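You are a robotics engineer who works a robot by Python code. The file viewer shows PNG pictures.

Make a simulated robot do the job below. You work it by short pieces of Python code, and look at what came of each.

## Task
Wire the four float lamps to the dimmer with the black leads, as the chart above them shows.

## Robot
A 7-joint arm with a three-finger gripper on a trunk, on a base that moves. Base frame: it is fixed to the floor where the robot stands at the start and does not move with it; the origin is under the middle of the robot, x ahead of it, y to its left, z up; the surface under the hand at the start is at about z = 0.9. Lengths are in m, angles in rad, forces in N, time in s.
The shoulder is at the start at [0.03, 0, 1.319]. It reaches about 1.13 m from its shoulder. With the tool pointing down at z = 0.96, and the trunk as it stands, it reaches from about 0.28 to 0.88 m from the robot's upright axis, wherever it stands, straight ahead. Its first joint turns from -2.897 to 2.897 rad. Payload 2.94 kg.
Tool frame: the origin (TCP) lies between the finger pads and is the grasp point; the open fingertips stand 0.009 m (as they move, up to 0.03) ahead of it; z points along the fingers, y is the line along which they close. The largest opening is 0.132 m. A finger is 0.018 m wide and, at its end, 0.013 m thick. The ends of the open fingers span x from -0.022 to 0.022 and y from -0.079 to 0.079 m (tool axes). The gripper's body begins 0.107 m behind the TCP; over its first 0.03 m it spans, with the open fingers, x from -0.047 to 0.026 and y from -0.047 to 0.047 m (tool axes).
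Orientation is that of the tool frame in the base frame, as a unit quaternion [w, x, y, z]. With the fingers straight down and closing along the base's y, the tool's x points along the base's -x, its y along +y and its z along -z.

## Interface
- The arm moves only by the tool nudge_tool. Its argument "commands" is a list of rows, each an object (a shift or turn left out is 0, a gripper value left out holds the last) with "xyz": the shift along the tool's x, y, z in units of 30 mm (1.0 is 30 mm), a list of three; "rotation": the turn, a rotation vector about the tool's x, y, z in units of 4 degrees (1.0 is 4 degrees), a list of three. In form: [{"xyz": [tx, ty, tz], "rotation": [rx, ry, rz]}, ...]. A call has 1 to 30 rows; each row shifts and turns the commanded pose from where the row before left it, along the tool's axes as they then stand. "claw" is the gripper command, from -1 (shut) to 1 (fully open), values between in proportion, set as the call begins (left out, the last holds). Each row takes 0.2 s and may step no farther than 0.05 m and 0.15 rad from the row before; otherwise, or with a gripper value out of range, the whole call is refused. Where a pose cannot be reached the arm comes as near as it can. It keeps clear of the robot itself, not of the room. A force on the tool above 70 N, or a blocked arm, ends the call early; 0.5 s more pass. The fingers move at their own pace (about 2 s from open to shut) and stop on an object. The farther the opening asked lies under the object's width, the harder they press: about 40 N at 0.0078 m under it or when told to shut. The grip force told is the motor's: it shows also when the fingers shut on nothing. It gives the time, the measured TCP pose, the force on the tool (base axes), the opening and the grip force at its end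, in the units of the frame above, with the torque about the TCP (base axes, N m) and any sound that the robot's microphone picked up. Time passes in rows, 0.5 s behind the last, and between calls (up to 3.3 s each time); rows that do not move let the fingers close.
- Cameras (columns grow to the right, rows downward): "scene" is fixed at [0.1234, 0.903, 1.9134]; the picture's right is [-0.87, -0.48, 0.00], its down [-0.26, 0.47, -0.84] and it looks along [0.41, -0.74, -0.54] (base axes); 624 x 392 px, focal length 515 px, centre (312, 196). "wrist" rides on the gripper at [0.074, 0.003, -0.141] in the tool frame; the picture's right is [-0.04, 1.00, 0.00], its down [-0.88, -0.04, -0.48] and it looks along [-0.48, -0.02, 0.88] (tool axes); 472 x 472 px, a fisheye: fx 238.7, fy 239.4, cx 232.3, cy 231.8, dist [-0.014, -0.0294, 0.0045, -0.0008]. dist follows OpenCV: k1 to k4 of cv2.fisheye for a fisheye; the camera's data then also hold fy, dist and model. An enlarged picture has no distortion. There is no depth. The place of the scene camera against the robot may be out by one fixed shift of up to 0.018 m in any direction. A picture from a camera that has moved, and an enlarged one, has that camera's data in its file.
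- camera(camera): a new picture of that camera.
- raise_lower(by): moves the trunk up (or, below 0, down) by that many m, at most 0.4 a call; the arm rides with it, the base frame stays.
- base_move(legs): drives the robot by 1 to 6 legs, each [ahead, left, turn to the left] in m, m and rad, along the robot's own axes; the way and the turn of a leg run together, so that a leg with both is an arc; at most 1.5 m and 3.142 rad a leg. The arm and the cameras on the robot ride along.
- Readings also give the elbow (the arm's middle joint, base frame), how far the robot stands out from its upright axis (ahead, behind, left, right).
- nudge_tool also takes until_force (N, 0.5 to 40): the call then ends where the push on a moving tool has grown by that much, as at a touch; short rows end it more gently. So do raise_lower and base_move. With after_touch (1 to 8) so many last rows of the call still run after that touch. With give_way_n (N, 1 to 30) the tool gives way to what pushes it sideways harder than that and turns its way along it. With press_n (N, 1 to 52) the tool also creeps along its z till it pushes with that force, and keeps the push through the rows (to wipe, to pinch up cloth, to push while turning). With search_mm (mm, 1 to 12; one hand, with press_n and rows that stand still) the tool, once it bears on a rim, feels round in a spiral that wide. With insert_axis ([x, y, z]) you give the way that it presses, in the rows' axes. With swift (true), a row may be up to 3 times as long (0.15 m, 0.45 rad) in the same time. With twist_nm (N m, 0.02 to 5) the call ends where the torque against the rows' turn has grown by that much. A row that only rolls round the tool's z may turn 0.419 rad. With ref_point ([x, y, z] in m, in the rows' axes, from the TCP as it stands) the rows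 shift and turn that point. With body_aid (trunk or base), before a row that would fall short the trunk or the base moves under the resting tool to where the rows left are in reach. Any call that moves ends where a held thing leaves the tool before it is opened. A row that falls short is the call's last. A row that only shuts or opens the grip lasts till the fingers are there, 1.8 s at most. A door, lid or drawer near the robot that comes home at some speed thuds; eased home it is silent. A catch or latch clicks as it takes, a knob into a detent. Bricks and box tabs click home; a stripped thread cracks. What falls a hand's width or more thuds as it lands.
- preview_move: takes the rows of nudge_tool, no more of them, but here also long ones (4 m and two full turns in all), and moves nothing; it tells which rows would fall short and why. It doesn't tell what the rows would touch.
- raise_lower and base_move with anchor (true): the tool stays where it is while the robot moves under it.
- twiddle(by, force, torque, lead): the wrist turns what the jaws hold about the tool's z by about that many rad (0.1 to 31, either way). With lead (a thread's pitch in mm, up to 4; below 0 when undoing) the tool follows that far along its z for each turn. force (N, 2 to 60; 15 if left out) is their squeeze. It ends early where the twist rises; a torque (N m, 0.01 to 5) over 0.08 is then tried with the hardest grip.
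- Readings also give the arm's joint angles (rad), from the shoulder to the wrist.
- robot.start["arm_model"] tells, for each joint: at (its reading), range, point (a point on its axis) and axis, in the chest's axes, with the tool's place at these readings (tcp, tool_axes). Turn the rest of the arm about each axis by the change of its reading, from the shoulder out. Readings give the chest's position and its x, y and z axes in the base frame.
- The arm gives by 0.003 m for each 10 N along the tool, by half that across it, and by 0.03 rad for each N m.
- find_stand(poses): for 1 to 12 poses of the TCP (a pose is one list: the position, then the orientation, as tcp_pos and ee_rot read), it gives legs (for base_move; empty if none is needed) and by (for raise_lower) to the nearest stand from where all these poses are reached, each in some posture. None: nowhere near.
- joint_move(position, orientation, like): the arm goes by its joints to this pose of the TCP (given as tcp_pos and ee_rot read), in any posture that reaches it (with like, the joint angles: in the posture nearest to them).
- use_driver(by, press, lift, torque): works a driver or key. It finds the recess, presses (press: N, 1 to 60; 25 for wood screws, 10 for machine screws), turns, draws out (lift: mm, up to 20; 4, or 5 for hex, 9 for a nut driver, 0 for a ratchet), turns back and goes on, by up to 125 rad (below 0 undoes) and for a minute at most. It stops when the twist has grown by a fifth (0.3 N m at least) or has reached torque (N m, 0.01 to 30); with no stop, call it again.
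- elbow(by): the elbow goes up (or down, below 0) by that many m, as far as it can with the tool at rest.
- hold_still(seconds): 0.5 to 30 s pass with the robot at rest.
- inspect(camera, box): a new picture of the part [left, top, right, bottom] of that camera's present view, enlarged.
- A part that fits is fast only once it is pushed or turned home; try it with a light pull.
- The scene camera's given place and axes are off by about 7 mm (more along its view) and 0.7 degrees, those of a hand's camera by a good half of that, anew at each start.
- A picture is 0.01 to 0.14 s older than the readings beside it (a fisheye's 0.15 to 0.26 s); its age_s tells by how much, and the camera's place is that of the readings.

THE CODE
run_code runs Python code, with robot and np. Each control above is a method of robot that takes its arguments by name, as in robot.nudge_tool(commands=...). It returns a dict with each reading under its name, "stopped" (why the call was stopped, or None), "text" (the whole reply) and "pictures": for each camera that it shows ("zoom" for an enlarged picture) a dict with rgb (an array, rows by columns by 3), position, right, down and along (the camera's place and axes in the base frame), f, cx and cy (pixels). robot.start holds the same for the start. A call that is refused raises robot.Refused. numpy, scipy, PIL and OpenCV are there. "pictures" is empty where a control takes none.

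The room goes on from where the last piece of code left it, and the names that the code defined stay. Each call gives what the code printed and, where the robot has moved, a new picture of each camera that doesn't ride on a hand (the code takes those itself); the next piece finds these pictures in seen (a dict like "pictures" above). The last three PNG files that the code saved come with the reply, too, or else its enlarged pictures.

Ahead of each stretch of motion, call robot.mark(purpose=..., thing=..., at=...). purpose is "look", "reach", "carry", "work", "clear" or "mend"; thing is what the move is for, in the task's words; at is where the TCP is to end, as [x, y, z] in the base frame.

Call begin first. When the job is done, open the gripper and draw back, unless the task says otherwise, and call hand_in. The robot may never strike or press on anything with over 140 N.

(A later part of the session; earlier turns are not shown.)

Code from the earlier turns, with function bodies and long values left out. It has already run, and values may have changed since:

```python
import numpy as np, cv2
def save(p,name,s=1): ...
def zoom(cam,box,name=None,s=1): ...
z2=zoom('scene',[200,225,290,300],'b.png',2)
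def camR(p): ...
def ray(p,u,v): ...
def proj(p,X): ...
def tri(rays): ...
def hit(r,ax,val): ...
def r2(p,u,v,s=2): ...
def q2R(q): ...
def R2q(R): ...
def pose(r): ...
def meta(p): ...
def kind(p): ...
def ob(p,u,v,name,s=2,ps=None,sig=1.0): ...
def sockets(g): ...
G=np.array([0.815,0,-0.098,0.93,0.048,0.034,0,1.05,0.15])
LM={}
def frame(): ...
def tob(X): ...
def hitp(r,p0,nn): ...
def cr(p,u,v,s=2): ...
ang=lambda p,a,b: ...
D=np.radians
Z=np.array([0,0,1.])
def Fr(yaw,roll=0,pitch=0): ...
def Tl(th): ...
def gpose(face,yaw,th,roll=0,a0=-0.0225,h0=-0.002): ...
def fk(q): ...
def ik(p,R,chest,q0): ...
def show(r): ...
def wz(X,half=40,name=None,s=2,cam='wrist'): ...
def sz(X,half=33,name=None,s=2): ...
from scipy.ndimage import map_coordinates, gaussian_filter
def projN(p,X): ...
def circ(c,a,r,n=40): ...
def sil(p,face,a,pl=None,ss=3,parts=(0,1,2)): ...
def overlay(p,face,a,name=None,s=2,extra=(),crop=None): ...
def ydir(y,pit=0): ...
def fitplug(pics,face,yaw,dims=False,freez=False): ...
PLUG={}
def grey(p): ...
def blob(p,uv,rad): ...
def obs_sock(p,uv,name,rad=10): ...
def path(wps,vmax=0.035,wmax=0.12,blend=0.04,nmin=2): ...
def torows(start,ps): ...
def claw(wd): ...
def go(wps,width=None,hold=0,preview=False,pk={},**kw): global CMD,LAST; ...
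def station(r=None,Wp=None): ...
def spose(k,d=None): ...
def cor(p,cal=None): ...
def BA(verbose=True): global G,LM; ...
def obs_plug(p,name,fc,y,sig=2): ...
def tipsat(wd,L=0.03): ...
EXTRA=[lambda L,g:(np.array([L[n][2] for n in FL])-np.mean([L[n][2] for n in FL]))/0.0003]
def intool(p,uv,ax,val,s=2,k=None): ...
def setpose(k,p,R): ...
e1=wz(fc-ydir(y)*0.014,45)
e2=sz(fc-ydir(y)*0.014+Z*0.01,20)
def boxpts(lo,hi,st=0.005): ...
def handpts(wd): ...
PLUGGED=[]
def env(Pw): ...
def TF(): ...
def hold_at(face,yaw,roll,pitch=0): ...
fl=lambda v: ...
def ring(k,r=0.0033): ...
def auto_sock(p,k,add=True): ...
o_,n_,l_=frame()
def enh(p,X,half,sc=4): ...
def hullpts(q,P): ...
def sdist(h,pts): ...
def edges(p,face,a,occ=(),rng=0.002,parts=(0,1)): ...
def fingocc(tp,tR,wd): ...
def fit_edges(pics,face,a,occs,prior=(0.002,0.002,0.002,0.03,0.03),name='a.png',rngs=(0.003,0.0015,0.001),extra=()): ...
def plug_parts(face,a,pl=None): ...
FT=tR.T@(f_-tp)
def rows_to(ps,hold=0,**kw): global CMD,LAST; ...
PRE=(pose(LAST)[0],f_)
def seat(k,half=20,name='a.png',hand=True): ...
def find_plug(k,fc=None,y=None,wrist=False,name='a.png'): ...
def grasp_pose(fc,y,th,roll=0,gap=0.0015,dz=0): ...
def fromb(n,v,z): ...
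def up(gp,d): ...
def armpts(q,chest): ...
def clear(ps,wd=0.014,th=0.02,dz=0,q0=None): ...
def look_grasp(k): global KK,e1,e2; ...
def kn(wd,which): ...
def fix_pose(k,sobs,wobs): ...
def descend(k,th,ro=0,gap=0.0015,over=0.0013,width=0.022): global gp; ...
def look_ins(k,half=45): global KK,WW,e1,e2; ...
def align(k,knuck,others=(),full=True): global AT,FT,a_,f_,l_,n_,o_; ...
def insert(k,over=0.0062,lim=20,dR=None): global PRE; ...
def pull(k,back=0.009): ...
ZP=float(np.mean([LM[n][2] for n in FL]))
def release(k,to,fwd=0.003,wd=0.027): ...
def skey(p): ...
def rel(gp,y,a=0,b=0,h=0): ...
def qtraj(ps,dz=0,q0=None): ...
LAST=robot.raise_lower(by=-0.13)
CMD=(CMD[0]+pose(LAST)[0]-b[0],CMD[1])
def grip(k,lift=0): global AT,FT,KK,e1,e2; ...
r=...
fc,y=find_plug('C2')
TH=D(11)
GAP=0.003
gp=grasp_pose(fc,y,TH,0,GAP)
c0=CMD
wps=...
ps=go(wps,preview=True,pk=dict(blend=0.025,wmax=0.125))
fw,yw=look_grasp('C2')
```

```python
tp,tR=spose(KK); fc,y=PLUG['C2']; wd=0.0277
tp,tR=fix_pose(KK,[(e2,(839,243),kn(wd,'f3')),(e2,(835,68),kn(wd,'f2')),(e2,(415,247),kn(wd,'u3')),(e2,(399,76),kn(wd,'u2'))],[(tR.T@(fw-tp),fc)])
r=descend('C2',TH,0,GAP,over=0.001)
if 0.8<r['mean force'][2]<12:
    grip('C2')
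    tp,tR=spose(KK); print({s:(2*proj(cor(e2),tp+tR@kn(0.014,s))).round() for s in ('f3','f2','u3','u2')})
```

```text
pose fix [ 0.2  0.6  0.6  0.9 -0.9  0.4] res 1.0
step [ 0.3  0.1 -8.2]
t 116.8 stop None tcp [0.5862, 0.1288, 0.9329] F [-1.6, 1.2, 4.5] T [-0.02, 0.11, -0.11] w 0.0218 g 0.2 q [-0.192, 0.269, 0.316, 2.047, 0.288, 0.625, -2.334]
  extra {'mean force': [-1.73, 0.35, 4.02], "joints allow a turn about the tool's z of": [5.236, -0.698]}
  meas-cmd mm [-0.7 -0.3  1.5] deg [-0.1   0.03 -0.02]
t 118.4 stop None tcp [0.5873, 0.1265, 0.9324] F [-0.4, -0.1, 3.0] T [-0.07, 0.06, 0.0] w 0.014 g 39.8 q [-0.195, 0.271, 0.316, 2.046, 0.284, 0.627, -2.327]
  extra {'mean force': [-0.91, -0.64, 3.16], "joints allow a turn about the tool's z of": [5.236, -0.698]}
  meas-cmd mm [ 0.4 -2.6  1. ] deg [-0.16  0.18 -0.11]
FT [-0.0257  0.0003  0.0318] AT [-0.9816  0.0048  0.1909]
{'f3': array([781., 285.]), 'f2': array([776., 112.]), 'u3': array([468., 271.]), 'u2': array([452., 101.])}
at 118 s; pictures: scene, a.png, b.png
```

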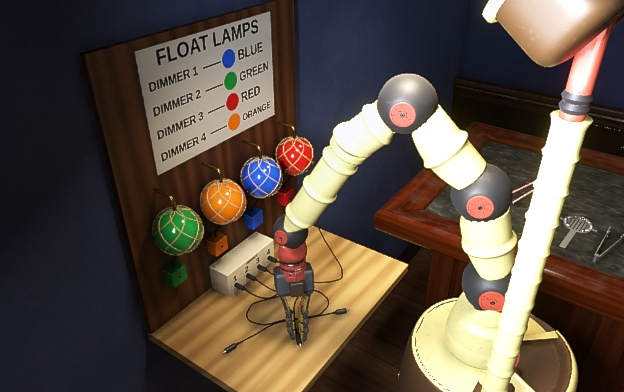

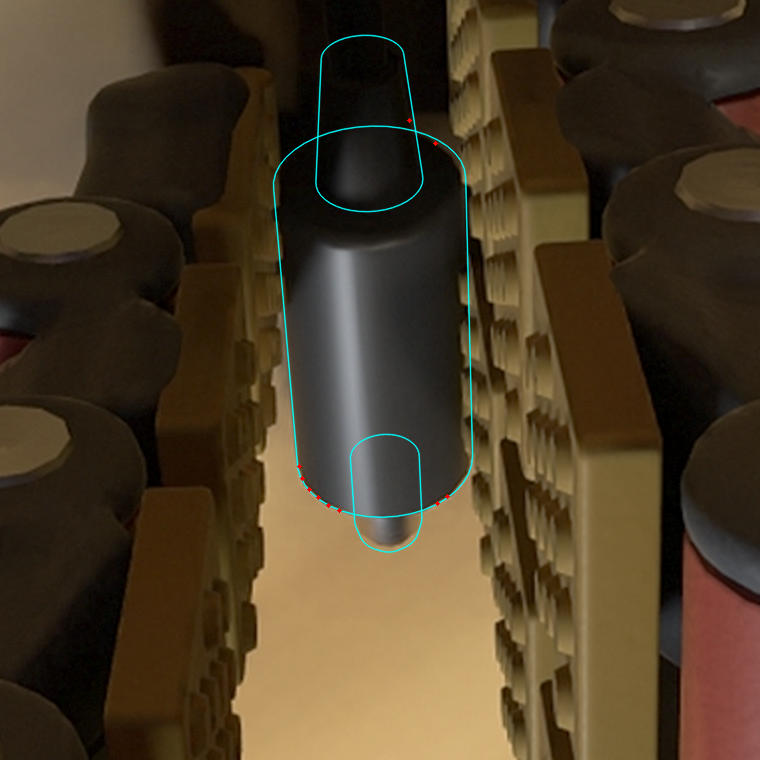

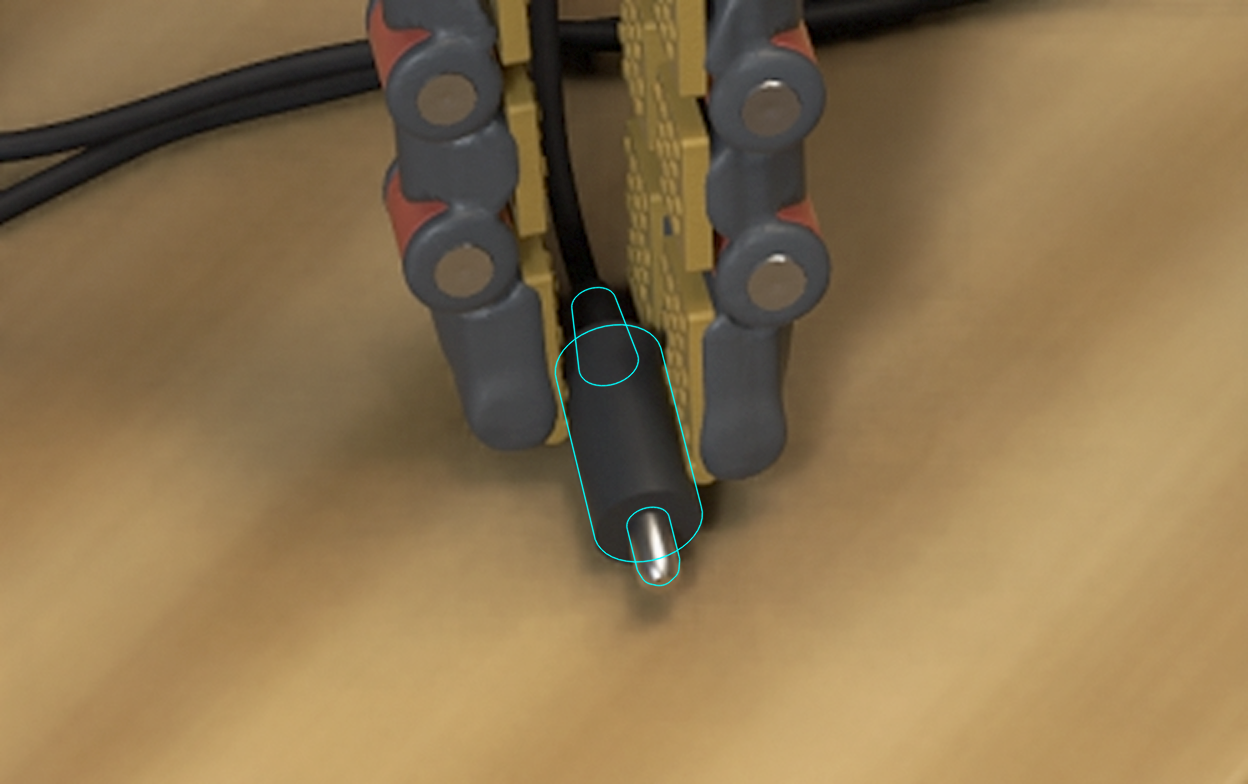

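```python
AT=np.array([-np.cos(D(13.3)),0,np.sin(D(13.3))])
RD=D(-85)
wps=[(CMD[0]+Z*0.035,CMD[1]),hold_at(fromb(-0.2,0.06,1.02),G[2]+D(70),D(-15)),hold_at(fromb(-0.1,-0.05,1.05),G[2]+D(10),D(-68)),hold_at(LM['bl']-n_*0.06,G[2],RD),hold_at(LM['bl']-n_*0.017,G[2],RD)]
ps=go(wps,preview=True,pk=dict(blend=0.025,vmax=0.03,wmax=0.135)); clear(ps[1:],0.014,0.04); print(qtraj(ps)[::4].round(2))
rows=torows(CMD,ps); print(max(np.linalg.norm(r['rotation']) for r in rows)*D(4),max(np.linalg.norm(r['xyz']) for r in rows)*0.03)
for ro in (-78,-82,-85): clear([hold_at(LM['bl'],G[2],D(ro))],0.027,0.035,0,qtraj(ps)[-1])
```

```text
27 every row is in reach
clear: [('tip', 'cube_bl', 21.8, 25), ('fing', 'cube_bl', 24.8, 25), ('tip', 'shelf', 27.2, 0), ('brown', 'cube_or', 29.8, 25), ('body', 'dimmer', 35.6, 25), ('body', 'globe_or', 38.3, 25), ('fing', 'dimmer', 38.7, 25)] q [-0.35  0.51  0.81  1.16 -1.34  1.64  0.94]
[[-0.19  0.27  0.31  2.04  0.28  0.64 -2.33]
 [-0.13  0.12  0.28  2.14  0.34  0.58 -2.09]
 [-0.08 -0.01  0.25  2.28  0.36  0.41 -1.67]
 [-0.18 -0.21  0.44  2.23 -0.53  0.31 -0.35]
 [-0.41 -0.31  0.86  1.92 -1.17  0.78  0.64]
 [-0.47 -0.04  0.94  1.65 -1.24  1.26  1.01]
 [-0.37  0.44  0.84  1.23 -1.32  1.64  0.99]]
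0.1308846171351616 0.029040827754550375
clear: [('tip', 'cube_bl', 4.8, 0), ('fing', 'cube_bl', 8.0, 0), ('brown', 'cube_or', 12.8, 0), ('wrist', 'globe_gr', 13.5, 0), ('body', 'globe_or', 14.5, 0), ('wrist', 'globe_or', 28.2, 0), ('fing', 'cube_or', 29.8, 0), ('fing', 'globe_or', 30.0, 0), ('body', 'cube_or', 31.6, 0), ('forearm', 'globe_gr', 32.1, 0), ('wrist', 'cube_or', 34.6, 0)] q [-0.33  0.49  0.78  1.14 -1.28  1.55  0.9 ]
clear: [('tip', 'cube_bl', 4.8, 0), ('fing', 'cube_bl', 7.9, 0), ('brown', 'cube_or', 12.8, 0), ('body', 'globe_or', 25.9, 0), ('wrist', 'globe_gr', 29.4, 0), ('fing', 'cube_or', 30.2, 0), ('body', 'cube_or', 31.6, 0), ('wrist', 'cube_or', 33.4, 0)] q [-0.33  0.52  0.78  1.13 -1.32  1.6   0.91]
clear: [('tip', 'cube_bl', 4.8, 0), ('fing', 'cube_bl', 7.8, 0), ('brown', 'cube_or', 12.8, 0), ('fing', 'cube_or', 30.6, 0), ('body', 'cube_or', 31.6, 0), ('body', 'dimmer', 32.5, 0), ('wrist', 'cube_or', 33.8, 0), ('body', 'globe_or', 34.1, 0), ('fing', 'dimmer', 34.7, 0)] q [-0.34  0.55  0.78  1.12 -1.35  1.64  0.91]
at 118 s; pictures: scene
```

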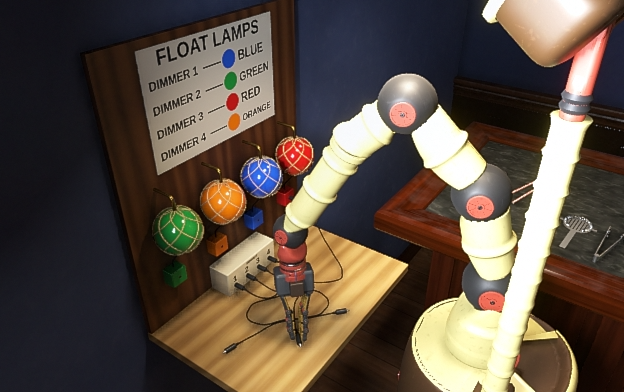

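```python
wps=[(CMD[0]+Z*0.035,CMD[1]),hold_at(fromb(-0.17,0.06,1.01),G[2]+D(70),D(-15)),hold_at(fromb(-0.085,-0.05,1.048),G[2]+D(10),D(-68)),hold_at(LM['bl']-n_*0.06,G[2],RD),hold_at(LM['bl']-n_*0.017,G[2],RD)]
ps=path([CMD]+wps,blend=0.025,vmax=0.03,wmax=0.135); clear(ps[1:],0.014,0.035)
robot.mark(purpose='carry',thing='black lead plug to the blue lamp',at=fl(wps[-1][0]))
go(wps,pk=dict(blend=0.025,vmax=0.03,wmax=0.135),hold=2)
look_ins('bl')
```

```text
clear: [('tip', 'cube_bl', 21.8, 25), ('fing', 'cube_bl', 24.8, 25), ('tip', 'shelf', 27.0, 0), ('brown', 'cube_or', 29.8, 25)] q [-0.35  0.5   0.83  1.14 -1.34  1.64  0.94]
t 125.1 stop None tcp [0.7896, -0.0528, 1.0498] F [0.9, -0.2, -0.5] T [0.02, -0.01, 0.01] w 0.014 g 40.3 q [-0.347, 0.552, 0.674, 1.288, -1.342, 1.635, 0.984]
  extra {'mean force': [0.23, -0.05, -0.48], "joints allow a turn about the tool's z of": [2.094, -4.014]}
  meas-cmd mm [-0.3 -2.9  0.1] deg [-0.4   0.18 -0.03]
{'r3': array([833., 682.]), 'r2': array([755., 776.]), 't3': array([753., 437.]), 't2': array([672., 520.])}
at 125 s; pictures: scene, w.png, a.png, b.png
```

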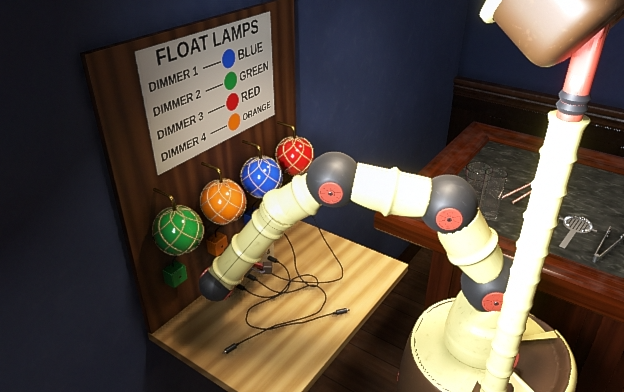

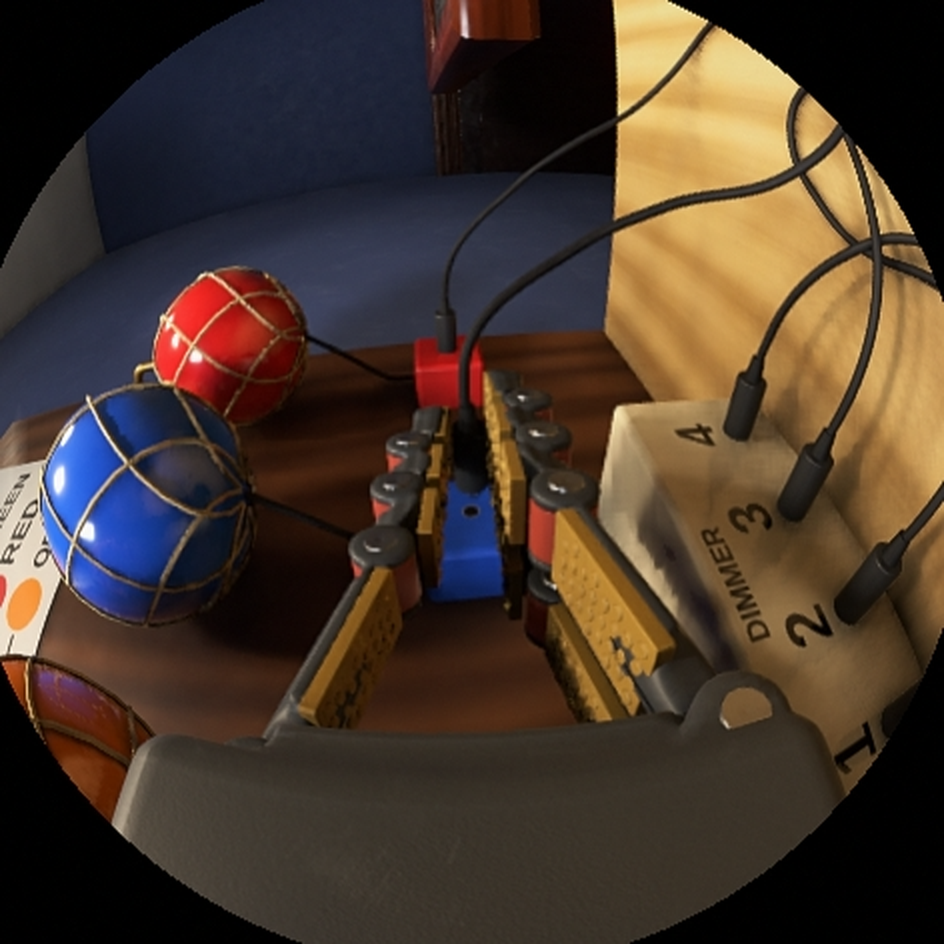

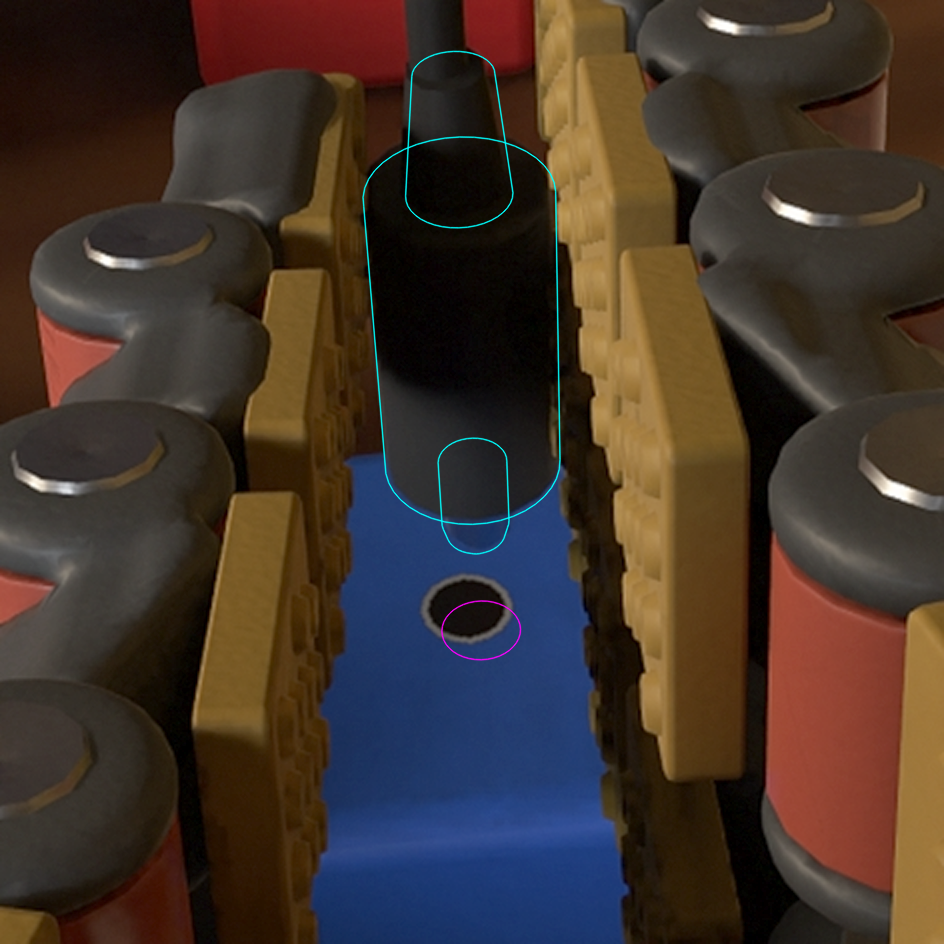

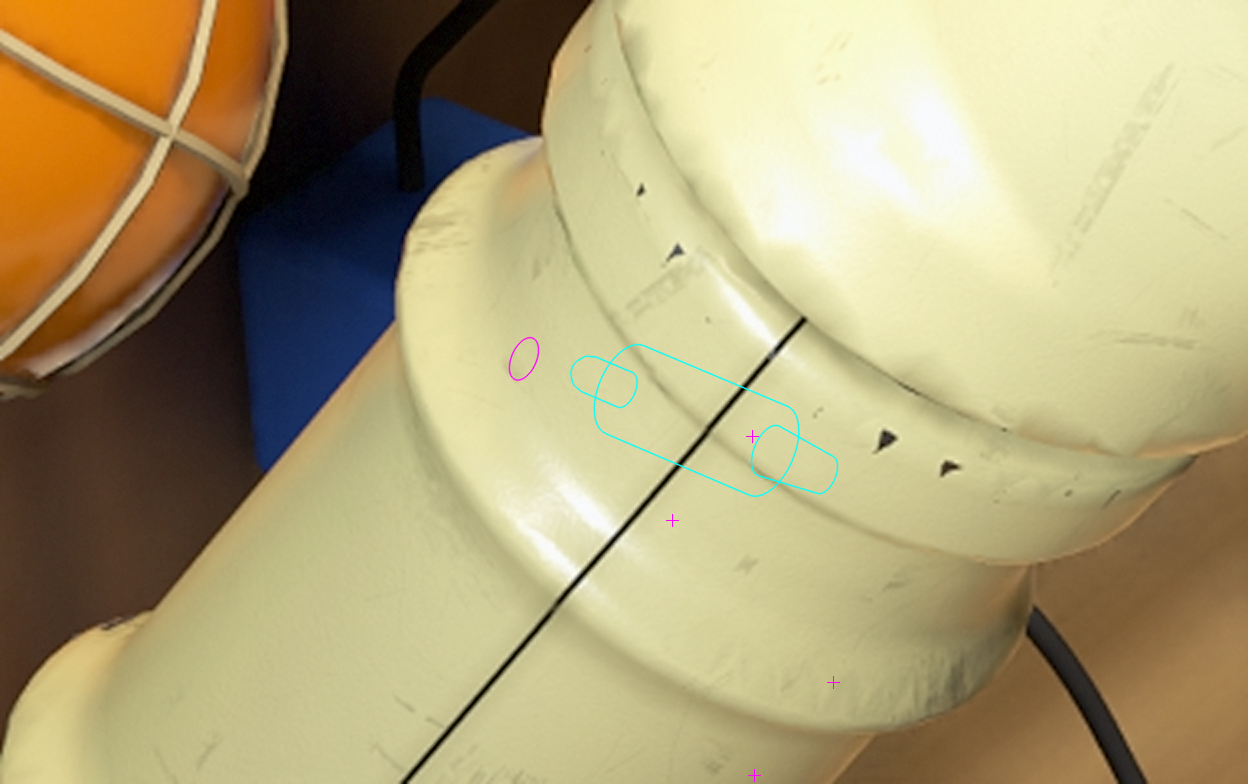

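```python
def rect(p,X,half,res=0.0002):
    q=cor(p); t=np.arange(-half,half+1e-9,res); A,B=np.meshgrid(t,t)
    P=X-l_*A.reshape(-1,1)-Z*B.reshape(-1,1); uv=projN(q,P)-.5
    g=np.log(p['rgb'].astype(np.float32).mean(2)+10)
    return map_coordinates(g,[uv[:,1],uv[:,0]],order=1,mode='nearest').reshape(A.shape).astype(np.float32)
DIG={'g1':(z2,(523,562)),'g2':(z2,(643,464)),'g3':(z2,(758,372)),'g4':(z2,(869,280)),'gD':(z2,(665,385))}
def obs_digit(k,half=0.012):
    ps,uv=DIG[k]; X=hitp(cr(ps,*uv),o_,n_); p=wz(X,45)
    hp=lambda a:cv2.GaussianBlur(a,(0,0),1.5)-cv2.GaussianBlur(a,(0,0),12)
    T=hp(rect(ps,X,half+0.006))[30:-30,30:-30]; I=hp(rect(p,X,half+0.006))
    m=cv2.matchTemplate(I,T,cv2.TM_CCOEFF_NORMED); j=np.unravel_index(m.argmax(),m.shape); sh=(np.array(j)-30)*0.0002
    X2=X-l_*sh[1]-Z*sh[0]; print(k,'shift mm',(sh*1000).round(1),'score',m.max().round(2))
    if m.max()>0.7:
        if k not in LM:
            LM[k]=X; ob(ps,*uv,k); EXTRA.append(lambda L,g,k=k:((L[k][0]-g[0])*np.cos(g[2])+(L[k][1]-g[1])*np.sin(g[2]))/0.0003)
        ob(p,*proj(cor(p),X2),k,s=1,sig=2)
    return np.vstack([T,I[j[0]:j[0]+T.shape[0],j[1]:j[1]+T.shape[1]]])
ims=[obs_digit(k) for k in ('g2','g3','g4','gD')]
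save(np.clip(np.hstack(ims)*150+150,0,255).astype(np.uint8),'c.png',2)
def sock_w(p,kk,srch=1.5):
    q=cor(p); uv=proj(q,LM[kk]); rad=np.max(np.linalg.norm(projN(q,ring(kk))-uv,axis=1)); v=p['rgb'].astype(np.float32).max(2)
    g=cv2.GaussianBlur(v,(0,0),rad*0.5)-cv2.GaussianBlur(v,(0,0),rad*0.9)
    yy,xx=np.mgrid[:g.shape[0],:g.shape[1]]; g[np.hypot(xx-uv[0],yy-uv[1])>rad*srch]=1e9
    j=np.unravel_index(g.argmin(),g.shape); c=blob(p,(j[1],j[0]),rad*1.45); ob(p,*c,kk,s=1); print(kk,(2*c).round(1))
sock_w(e1,'bl')
BA(); o_,n_,l_=frame(); tp,tR=spose(KK)
FT0,AT0=FT.copy(),AT.copy()
f_,a_=fit_edges([e1],tp+tR@FT,tR@AT,[fingocc(tp,tR,0.014)],prior=(0.0005,0.0005,0.0005,0.015,0.015),rngs=(0.001,0.0007),extra=[ring('bl')])
print(FT,tR.T@(f_-tp),tR.T@a_)
print('face-sock',((tob(f_)-tob(LM['bl']))*1000).round(2),'tip',((tob(f_+a_*.008)-tob(LM['bl']))*1000).round(2),'tilt',np.degrees([a_@l_,a_[2]]).round(2))
ims=[overlay(wz(LM[k]-n_*0.015,40),LM[k],n_,crop=300) for k in ('re','d4')]; save(np.hstack(ims),'b.png')
```

```text
g2 shift mm [-1.2  3.2] score 0.94
g3 shift mm [-1.2  3. ] score 0.89
g4 shift mm [-1.4  2.6] score 0.96
gD shift mm [-1.2  3.2] score 0.94
bl [466.6 608.6]
s [ 0.0062  0.0214 -0.0043  0.0098  0.0014  0.0027] 
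w [-0.0019 -0.0021  0.0047  0.0022  0.0009  0.0069] [0.0002 0.0003 0.0005 0.0016 0.0013 0.0016] 
G [ 0.8104 -0.0022 -0.1096  0.9276  0.048   0.034  -0.      1.0474  0.15  ] 
  [0.0007 0.0006 0.0019 0.0007 0.0001 0.0002 0.0001 0.0006 0.0003]
[('s', 'D2t', 0.57), ('w', 'tool', 0.57), ('s', 'C1c', 0.66)]
 st [ 0.449  -0.2151  1.2776] [-0.3  0.9  0.7  0.6 -1.2  0.3] a-b [0.6 0.7 0.7]
 st [ 0.5857 -0.2137  1.2796] [ 3.4 -0.1 -1.1 -0.7 -0.  -0.6] a-b [-0.8 -1.  -0.4]
 st [0.6447 0.1738 0.9663] [ 0.5  1.2  0.2  0.5  0.3 -0.7] a-b [-0.2  0.4 -0.2]
 st [0.7699 0.0536 0.9439] [-1.  -0.2  1.2 -0.9 -1.2 -1. ] a-b [-0.  -0.5  0.5]
 st [0.7669 0.0041 0.944 ] [ 0.  -1.3 -1.1  1.6  0.1  2.3] a-b [ 0.1 -1.4 -0.2]
 st [ 0.7579 -0.043   0.9435] [-0.4 -0.4  0.1  0.1 -0.5 -0.7] a-b [ 1.2 -0.6  2.7]
 st [ 0.7543 -0.0895  0.9427] [-0.6 -1.2  0.4 -0.6 -0.3  0.3] a-b [ 0.3 -0.8  1.9]
 st [ 0.7693 -0.2477  1.0613] [-0.1 -1.1  0.5  0.8  2.4  0.9] a-b [ 1.5 -0.8  0.7]
 st [ 0.7895 -0.0525  1.0495] [-0.2  2.6 -0.8  0.9 -0.6 -0.6] a-b [ 0.3 -0.7  0.6]
[-0.0257  0.0003  0.0318] [-0.0253  0.0004  0.032 ] [-0.9732  0.0183  0.2293]
face-sock [-17.91   0.17  -1.23] tip [-9.91  0.18 -1.38] tilt [ 0.09 -1.12]
at 125 s; pictures: c.png, a.png, b.png
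```

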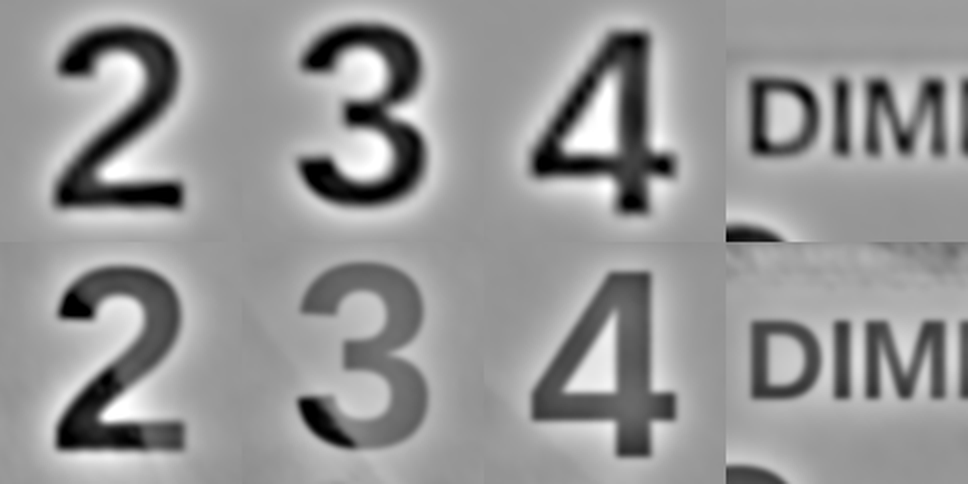

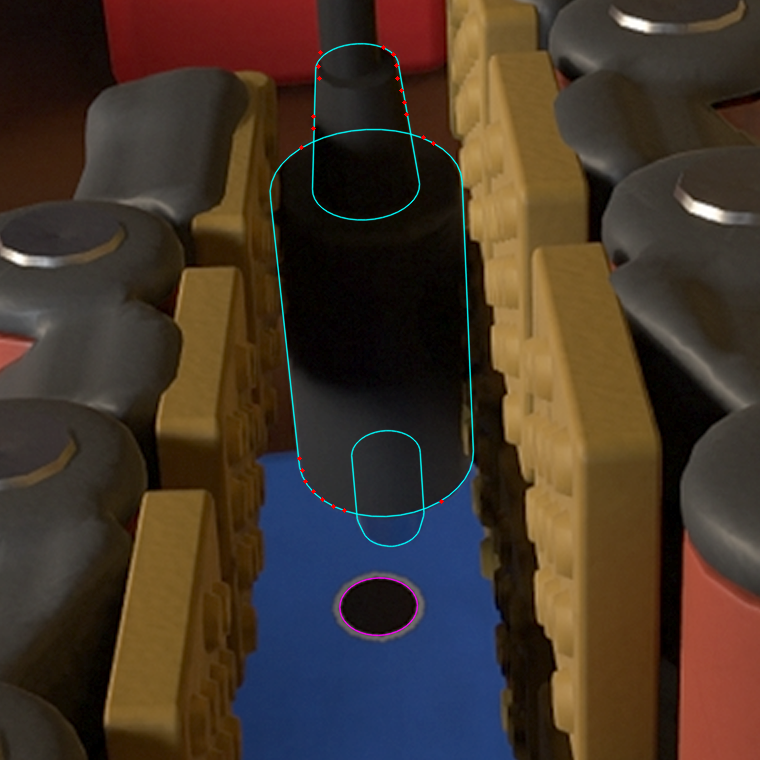

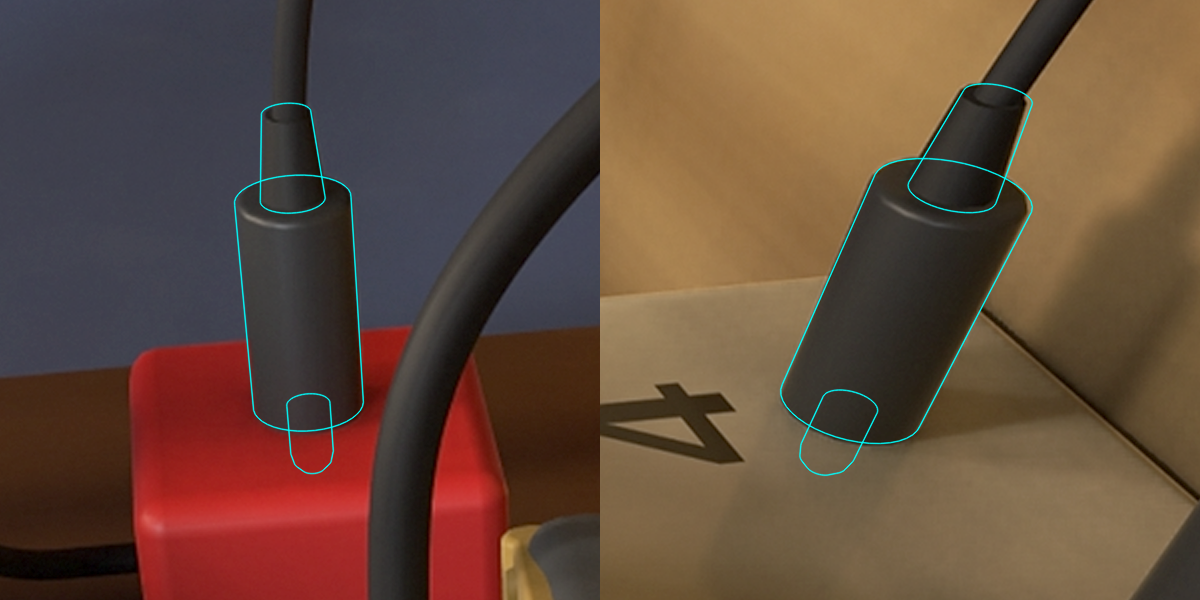

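```python
FT=tR.T@(f_-tp); AT=tR.T@a_
seat_scene=seat
def seat(k,**kw): print('travel (n,l,z) mm',((tob(pose(LAST)[0])-tob(PRE[0]))*1000).round(1))
r=insert('bl')
if r.get('heard')=='snap' and not r['stopped']:
    r=pull('bl',0.0085); PLUGGED.append('bl')
    if r['mean force'][0]>2: release('bl',CMD[0]-CMD[1][:,2]*0.028,fwd=0.0025)
station(); _=overlay(wz(LM['bl']-n_*0.008,45),None,None,'a.png')
ov=zoom('scene',[205,245,380,365],'b.png',2)
```

```text
t 128.4 stop None tcp [0.8088, -0.0543, 1.0506] F [-15.6, 0.4, -3.2] T [0.05, 0.07, -0.32] w 0.014 g 40.1 q [-0.332, 0.607, 0.639, 1.223, -1.34, 1.641, 0.935]
  extra {'mean force': [-15.26, 0.73, -2.55], "joints allow a turn about the tool's z of": [2.269, -4.014], 'heard': 'snap'}
  moved (n,l,z) mm [19.2  0.6  0.8] meas-cmd (n,l,z) [-4.8 -2.1 -0.5]
dist 0.01790598759523167
travel (n,l,z) mm [19.2  0.6  0.8]
t 129.9 stop None tcp [0.8068, -0.0543, 1.0505] F [7.1, -2.7, -5.1] T [0.15, 0.15, 0.13] w 0.014 g 40.1 q [-0.337, 0.574, 0.654, 1.257, -1.351, 1.627, 0.955]
  extra {'mean force': [7.67, -2.45, -4.8], "joints allow a turn about the tool's z of": [2.269, -4.014]}
  moved (n,l,z) mm [-2.  -0.2 -0.1] meas-cmd (n,l,z) [ 1.7 -2.3 -0.6]
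travel (n,l,z) mm [17.3  0.4  0.7]
t 130.8 stop None tcp [0.8074, -0.0536, 1.0503] F [0.6, -0.4, 0.4] T [-0.03, -0.03, -0.01] w 0.0274 g 0.0 q [-0.335, 0.572, 0.688, 1.213, -1.351, 1.639, 0.942]
  extra {'mean force': [-0.07, 0.12, 0.24], "joints allow a turn about the tool's z of": [2.269, -4.014]}
  moved (n,l,z) mm [ 0.5  0.8 -0.2] meas-cmd (n,l,z) [-0.3 -1.5 -0.8]
at 131 s; pictures: scene, a.png, b.png
```

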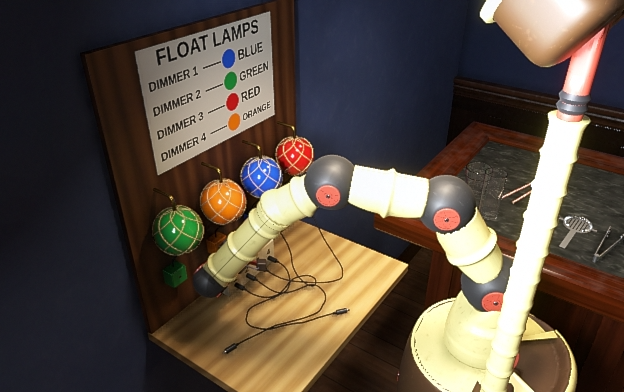

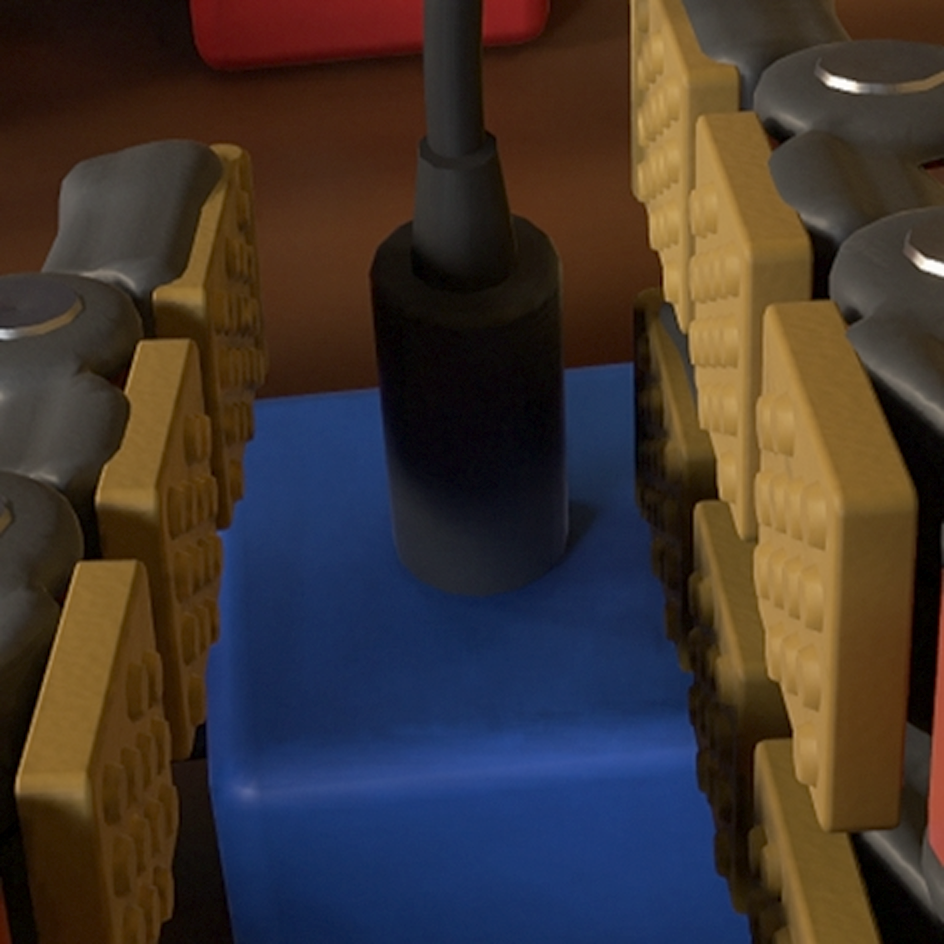

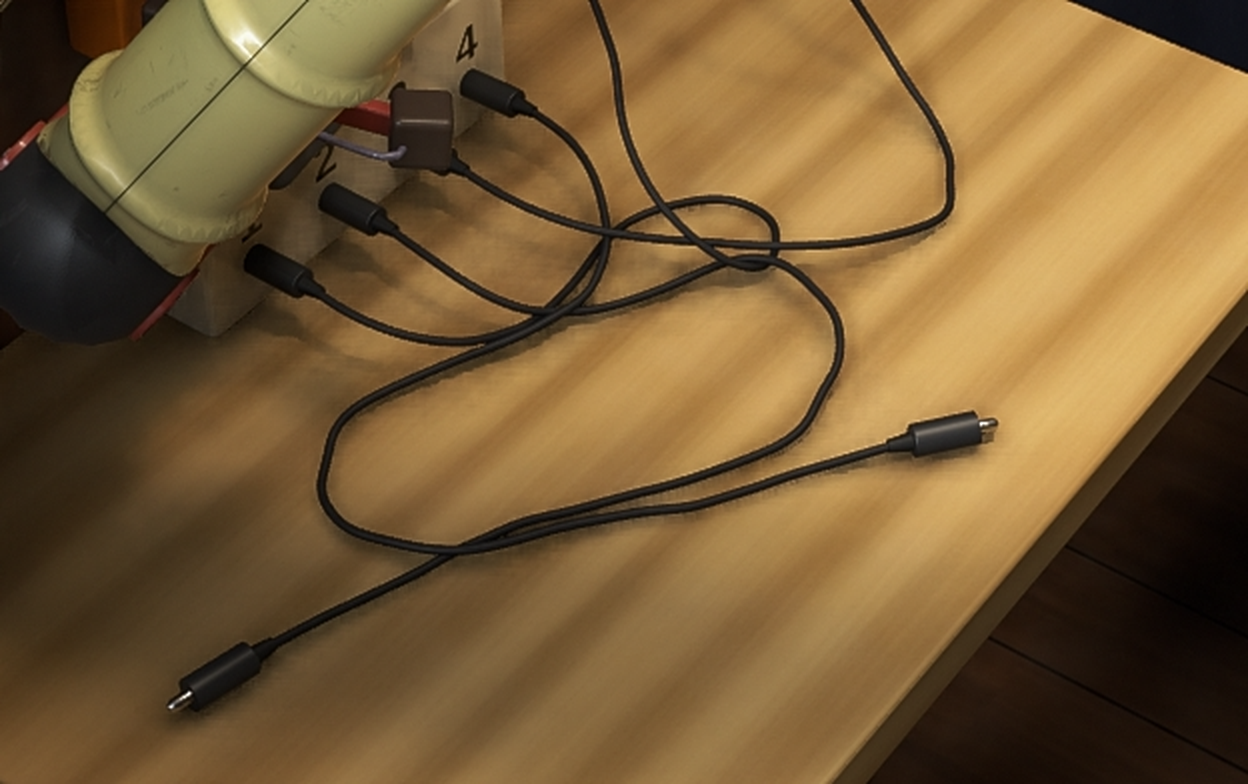

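```python
T=hit(cr(ov,997,422),2,ZP);Rr=hit(cr(ov,888,446),2,ZP);a=(T-Rr)/np.linalg.norm(T-Rr)
fc,y=find_plug('D2',(T+Rr)/2+a*0.0145,np.arctan2(a[1],a[0]))
TH=D(11); GAP=0.003
gp=grasp_pose(fc,y,TH,0,GAP)
c0=CMD
wps=[(c0[0]-c0[1][:,2]*0.03-n_*0.008,c0[1]),gpose(fromb(-0.05,0.0,1.06),G[2]-D(8),D(12),D(-76)),gpose(fromb(-0.2,0.02,1.04),D(-65),D(11),D(-25)),rel(gp,y,-0.005,0,0.045),up(gp,0.007)]
ps=go(wps,preview=True,pk=dict(blend=0.025,wmax=0.13)); clear(ps,0.028,0.04); print(qtraj(ps)[::3].round(2))
rows=torows(CMD,ps); print(max(np.linalg.norm(r['rotation']) for r in rows)*D(4),max(np.linalg.norm(r['xyz']) for r in rows)*0.03)
```

```text
D2 [ 0.5152 -0.0079  0.9063] -134.6 board [-0.2928 -0.0379  0.9063]
26 every row is in reach
clear: [('wrist', 'globe_gr', -1.4, 7), ('tip', 'plug_bl', 7.6, 0), ('tip', 'cube_bl', 8.9, 0), ('tip', 'shelf', 9.4, 25), ('fing', 'cube_bl', 16.4, 0), ('brown', 'cube_or', 16.9, 0), ('fing', 'plug_bl', 22.7, 0), ('fing', 'shelf', 28.3, 25), ('fing', 'cube_or', 32.3, 0), ('body', 'globe_or', 32.4, 1), ('body', 'dimmer', 34.8, 0), ('body', 'cube_or', 35.7, 0), ('fing', 'dimmer', 36.6, 0), ('fing', 'globe_or', 38.4, 2), ('body', 'globe_gr', 39.9, 3)] q [-0.12 -0.27  1.02  1.75 -0.17  0.8   2.59]
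[[-0.35  0.59  0.69  1.2  -1.34  1.64  0.94]
 [-0.46  0.52  0.67  1.21 -1.07  1.71  0.97]
 [-0.44  0.43  0.66  1.21 -0.79  1.69  1.13]
 [-0.39  0.28  0.69  1.27 -0.54  1.58  1.31]
 [-0.32  0.08  0.74  1.39 -0.32  1.41  1.46]
 [-0.26 -0.04  0.79  1.5  -0.22  1.27  1.72]
 [-0.21 -0.14  0.86  1.59 -0.17  1.13  2.04]
 [-0.15 -0.24  0.93  1.69 -0.15  0.98  2.37]
 [-0.12 -0.28  1.01  1.75 -0.16  0.82  2.59]]
0.12890983474165868 0.03426357236248063
at 131 s; pictures: scene, a.png
```

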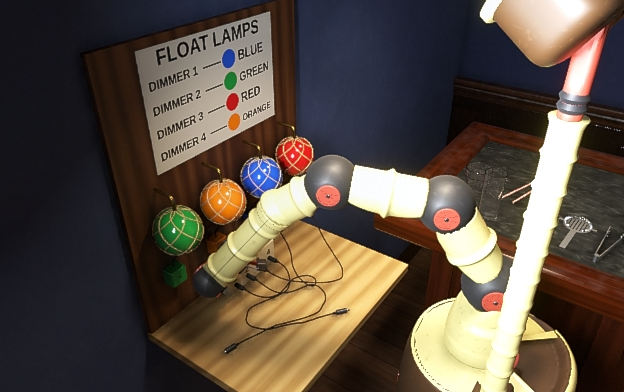

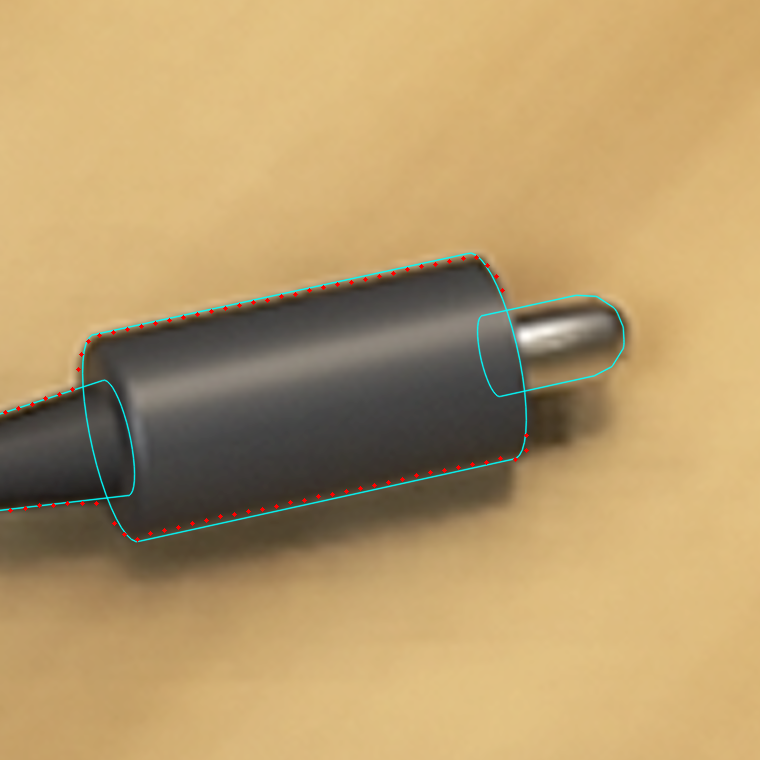

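```python
def minclear(ps,wd,keys=('globe',)):
    H=np.vstack(list(handpts(wd).values())); return min(d for p,R in ps for k,d in env(p+H@R.T).items() if k.startswith(keys))
wps=[(c0[0]-c0[1][:,2]*0.03-n_*0.008,c0[1]),gpose(fromb(-0.075,0.0,1.06),G[2],D(12),D(-72)),gpose(fromb(-0.22,0.015,1.04),D(-50),D(11),D(-18)),rel(gp,y,-0.005,0,0.045),up(gp,0.007)]
ps=path([CMD]+wps,blend=0.025,wmax=0.13); clear(ps,0.028,0.035)
rows=torows(CMD,ps); print(len(rows),max(np.linalg.norm(r['rotation']) for r in rows)*D(4))
assert minclear(ps,0.028)>0.02
robot.mark(purpose='reach',thing='black lead from dimmer 4, for the orange lamp',at=fl(gp[0]))
go(wps,pk=dict(blend=0.025,wmax=0.13),hold=2)
seat_scene('bl',name='c.png',hand=False)
fw,yw=look_grasp('D2')
```

```text
clear: [('tip', 'plug_bl', 7.6, 0), ('tip', 'cube_bl', 8.9, 0), ('tip', 'shelf', 9.4, 27), ('fing', 'cube_bl', 16.4, 0), ('brown', 'cube_or', 16.9, 0), ('fing', 'plug_bl', 22.7, 0), ('fing', 'shelf', 28.3, 27), ('fing', 'cube_or', 32.3, 0), ('body', 'globe_or', 32.8, 1), ('body', 'dimmer', 34.8, 0)] q [-0.12 -0.25  0.99  1.77 -0.17  0.79  2.6 ]
28 0.12909732039795438
t 136.9 stop None tcp [0.536, 0.0123, 0.9392] F [0.6, 0.2, 0.3] T [0.0, -0.03, -0.02] w 0.0274 g 0.0 q [-0.119, -0.244, 0.976, 1.784, -0.173, 0.787, 2.604]
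  extra {'mean force': [0.49, -0.45, -0.25], "joints allow a turn about the tool's z of": [0.349, -5.585]}
  meas-cmd mm [-0.5 -1.3 -0.4] deg [-0.19  0.11 -0.2 ]
bl face-sock mm [-0.58 -0.13 -0.12] tilt [-0.6 -0.2]
wrist-scene mm [ 0.8  0.  -0. ] along/side [-0.6  0.6 -0. ] yaw [-134.9 -134.6]
at 137 s; pictures: scene, c.png, a.png, b.png
```

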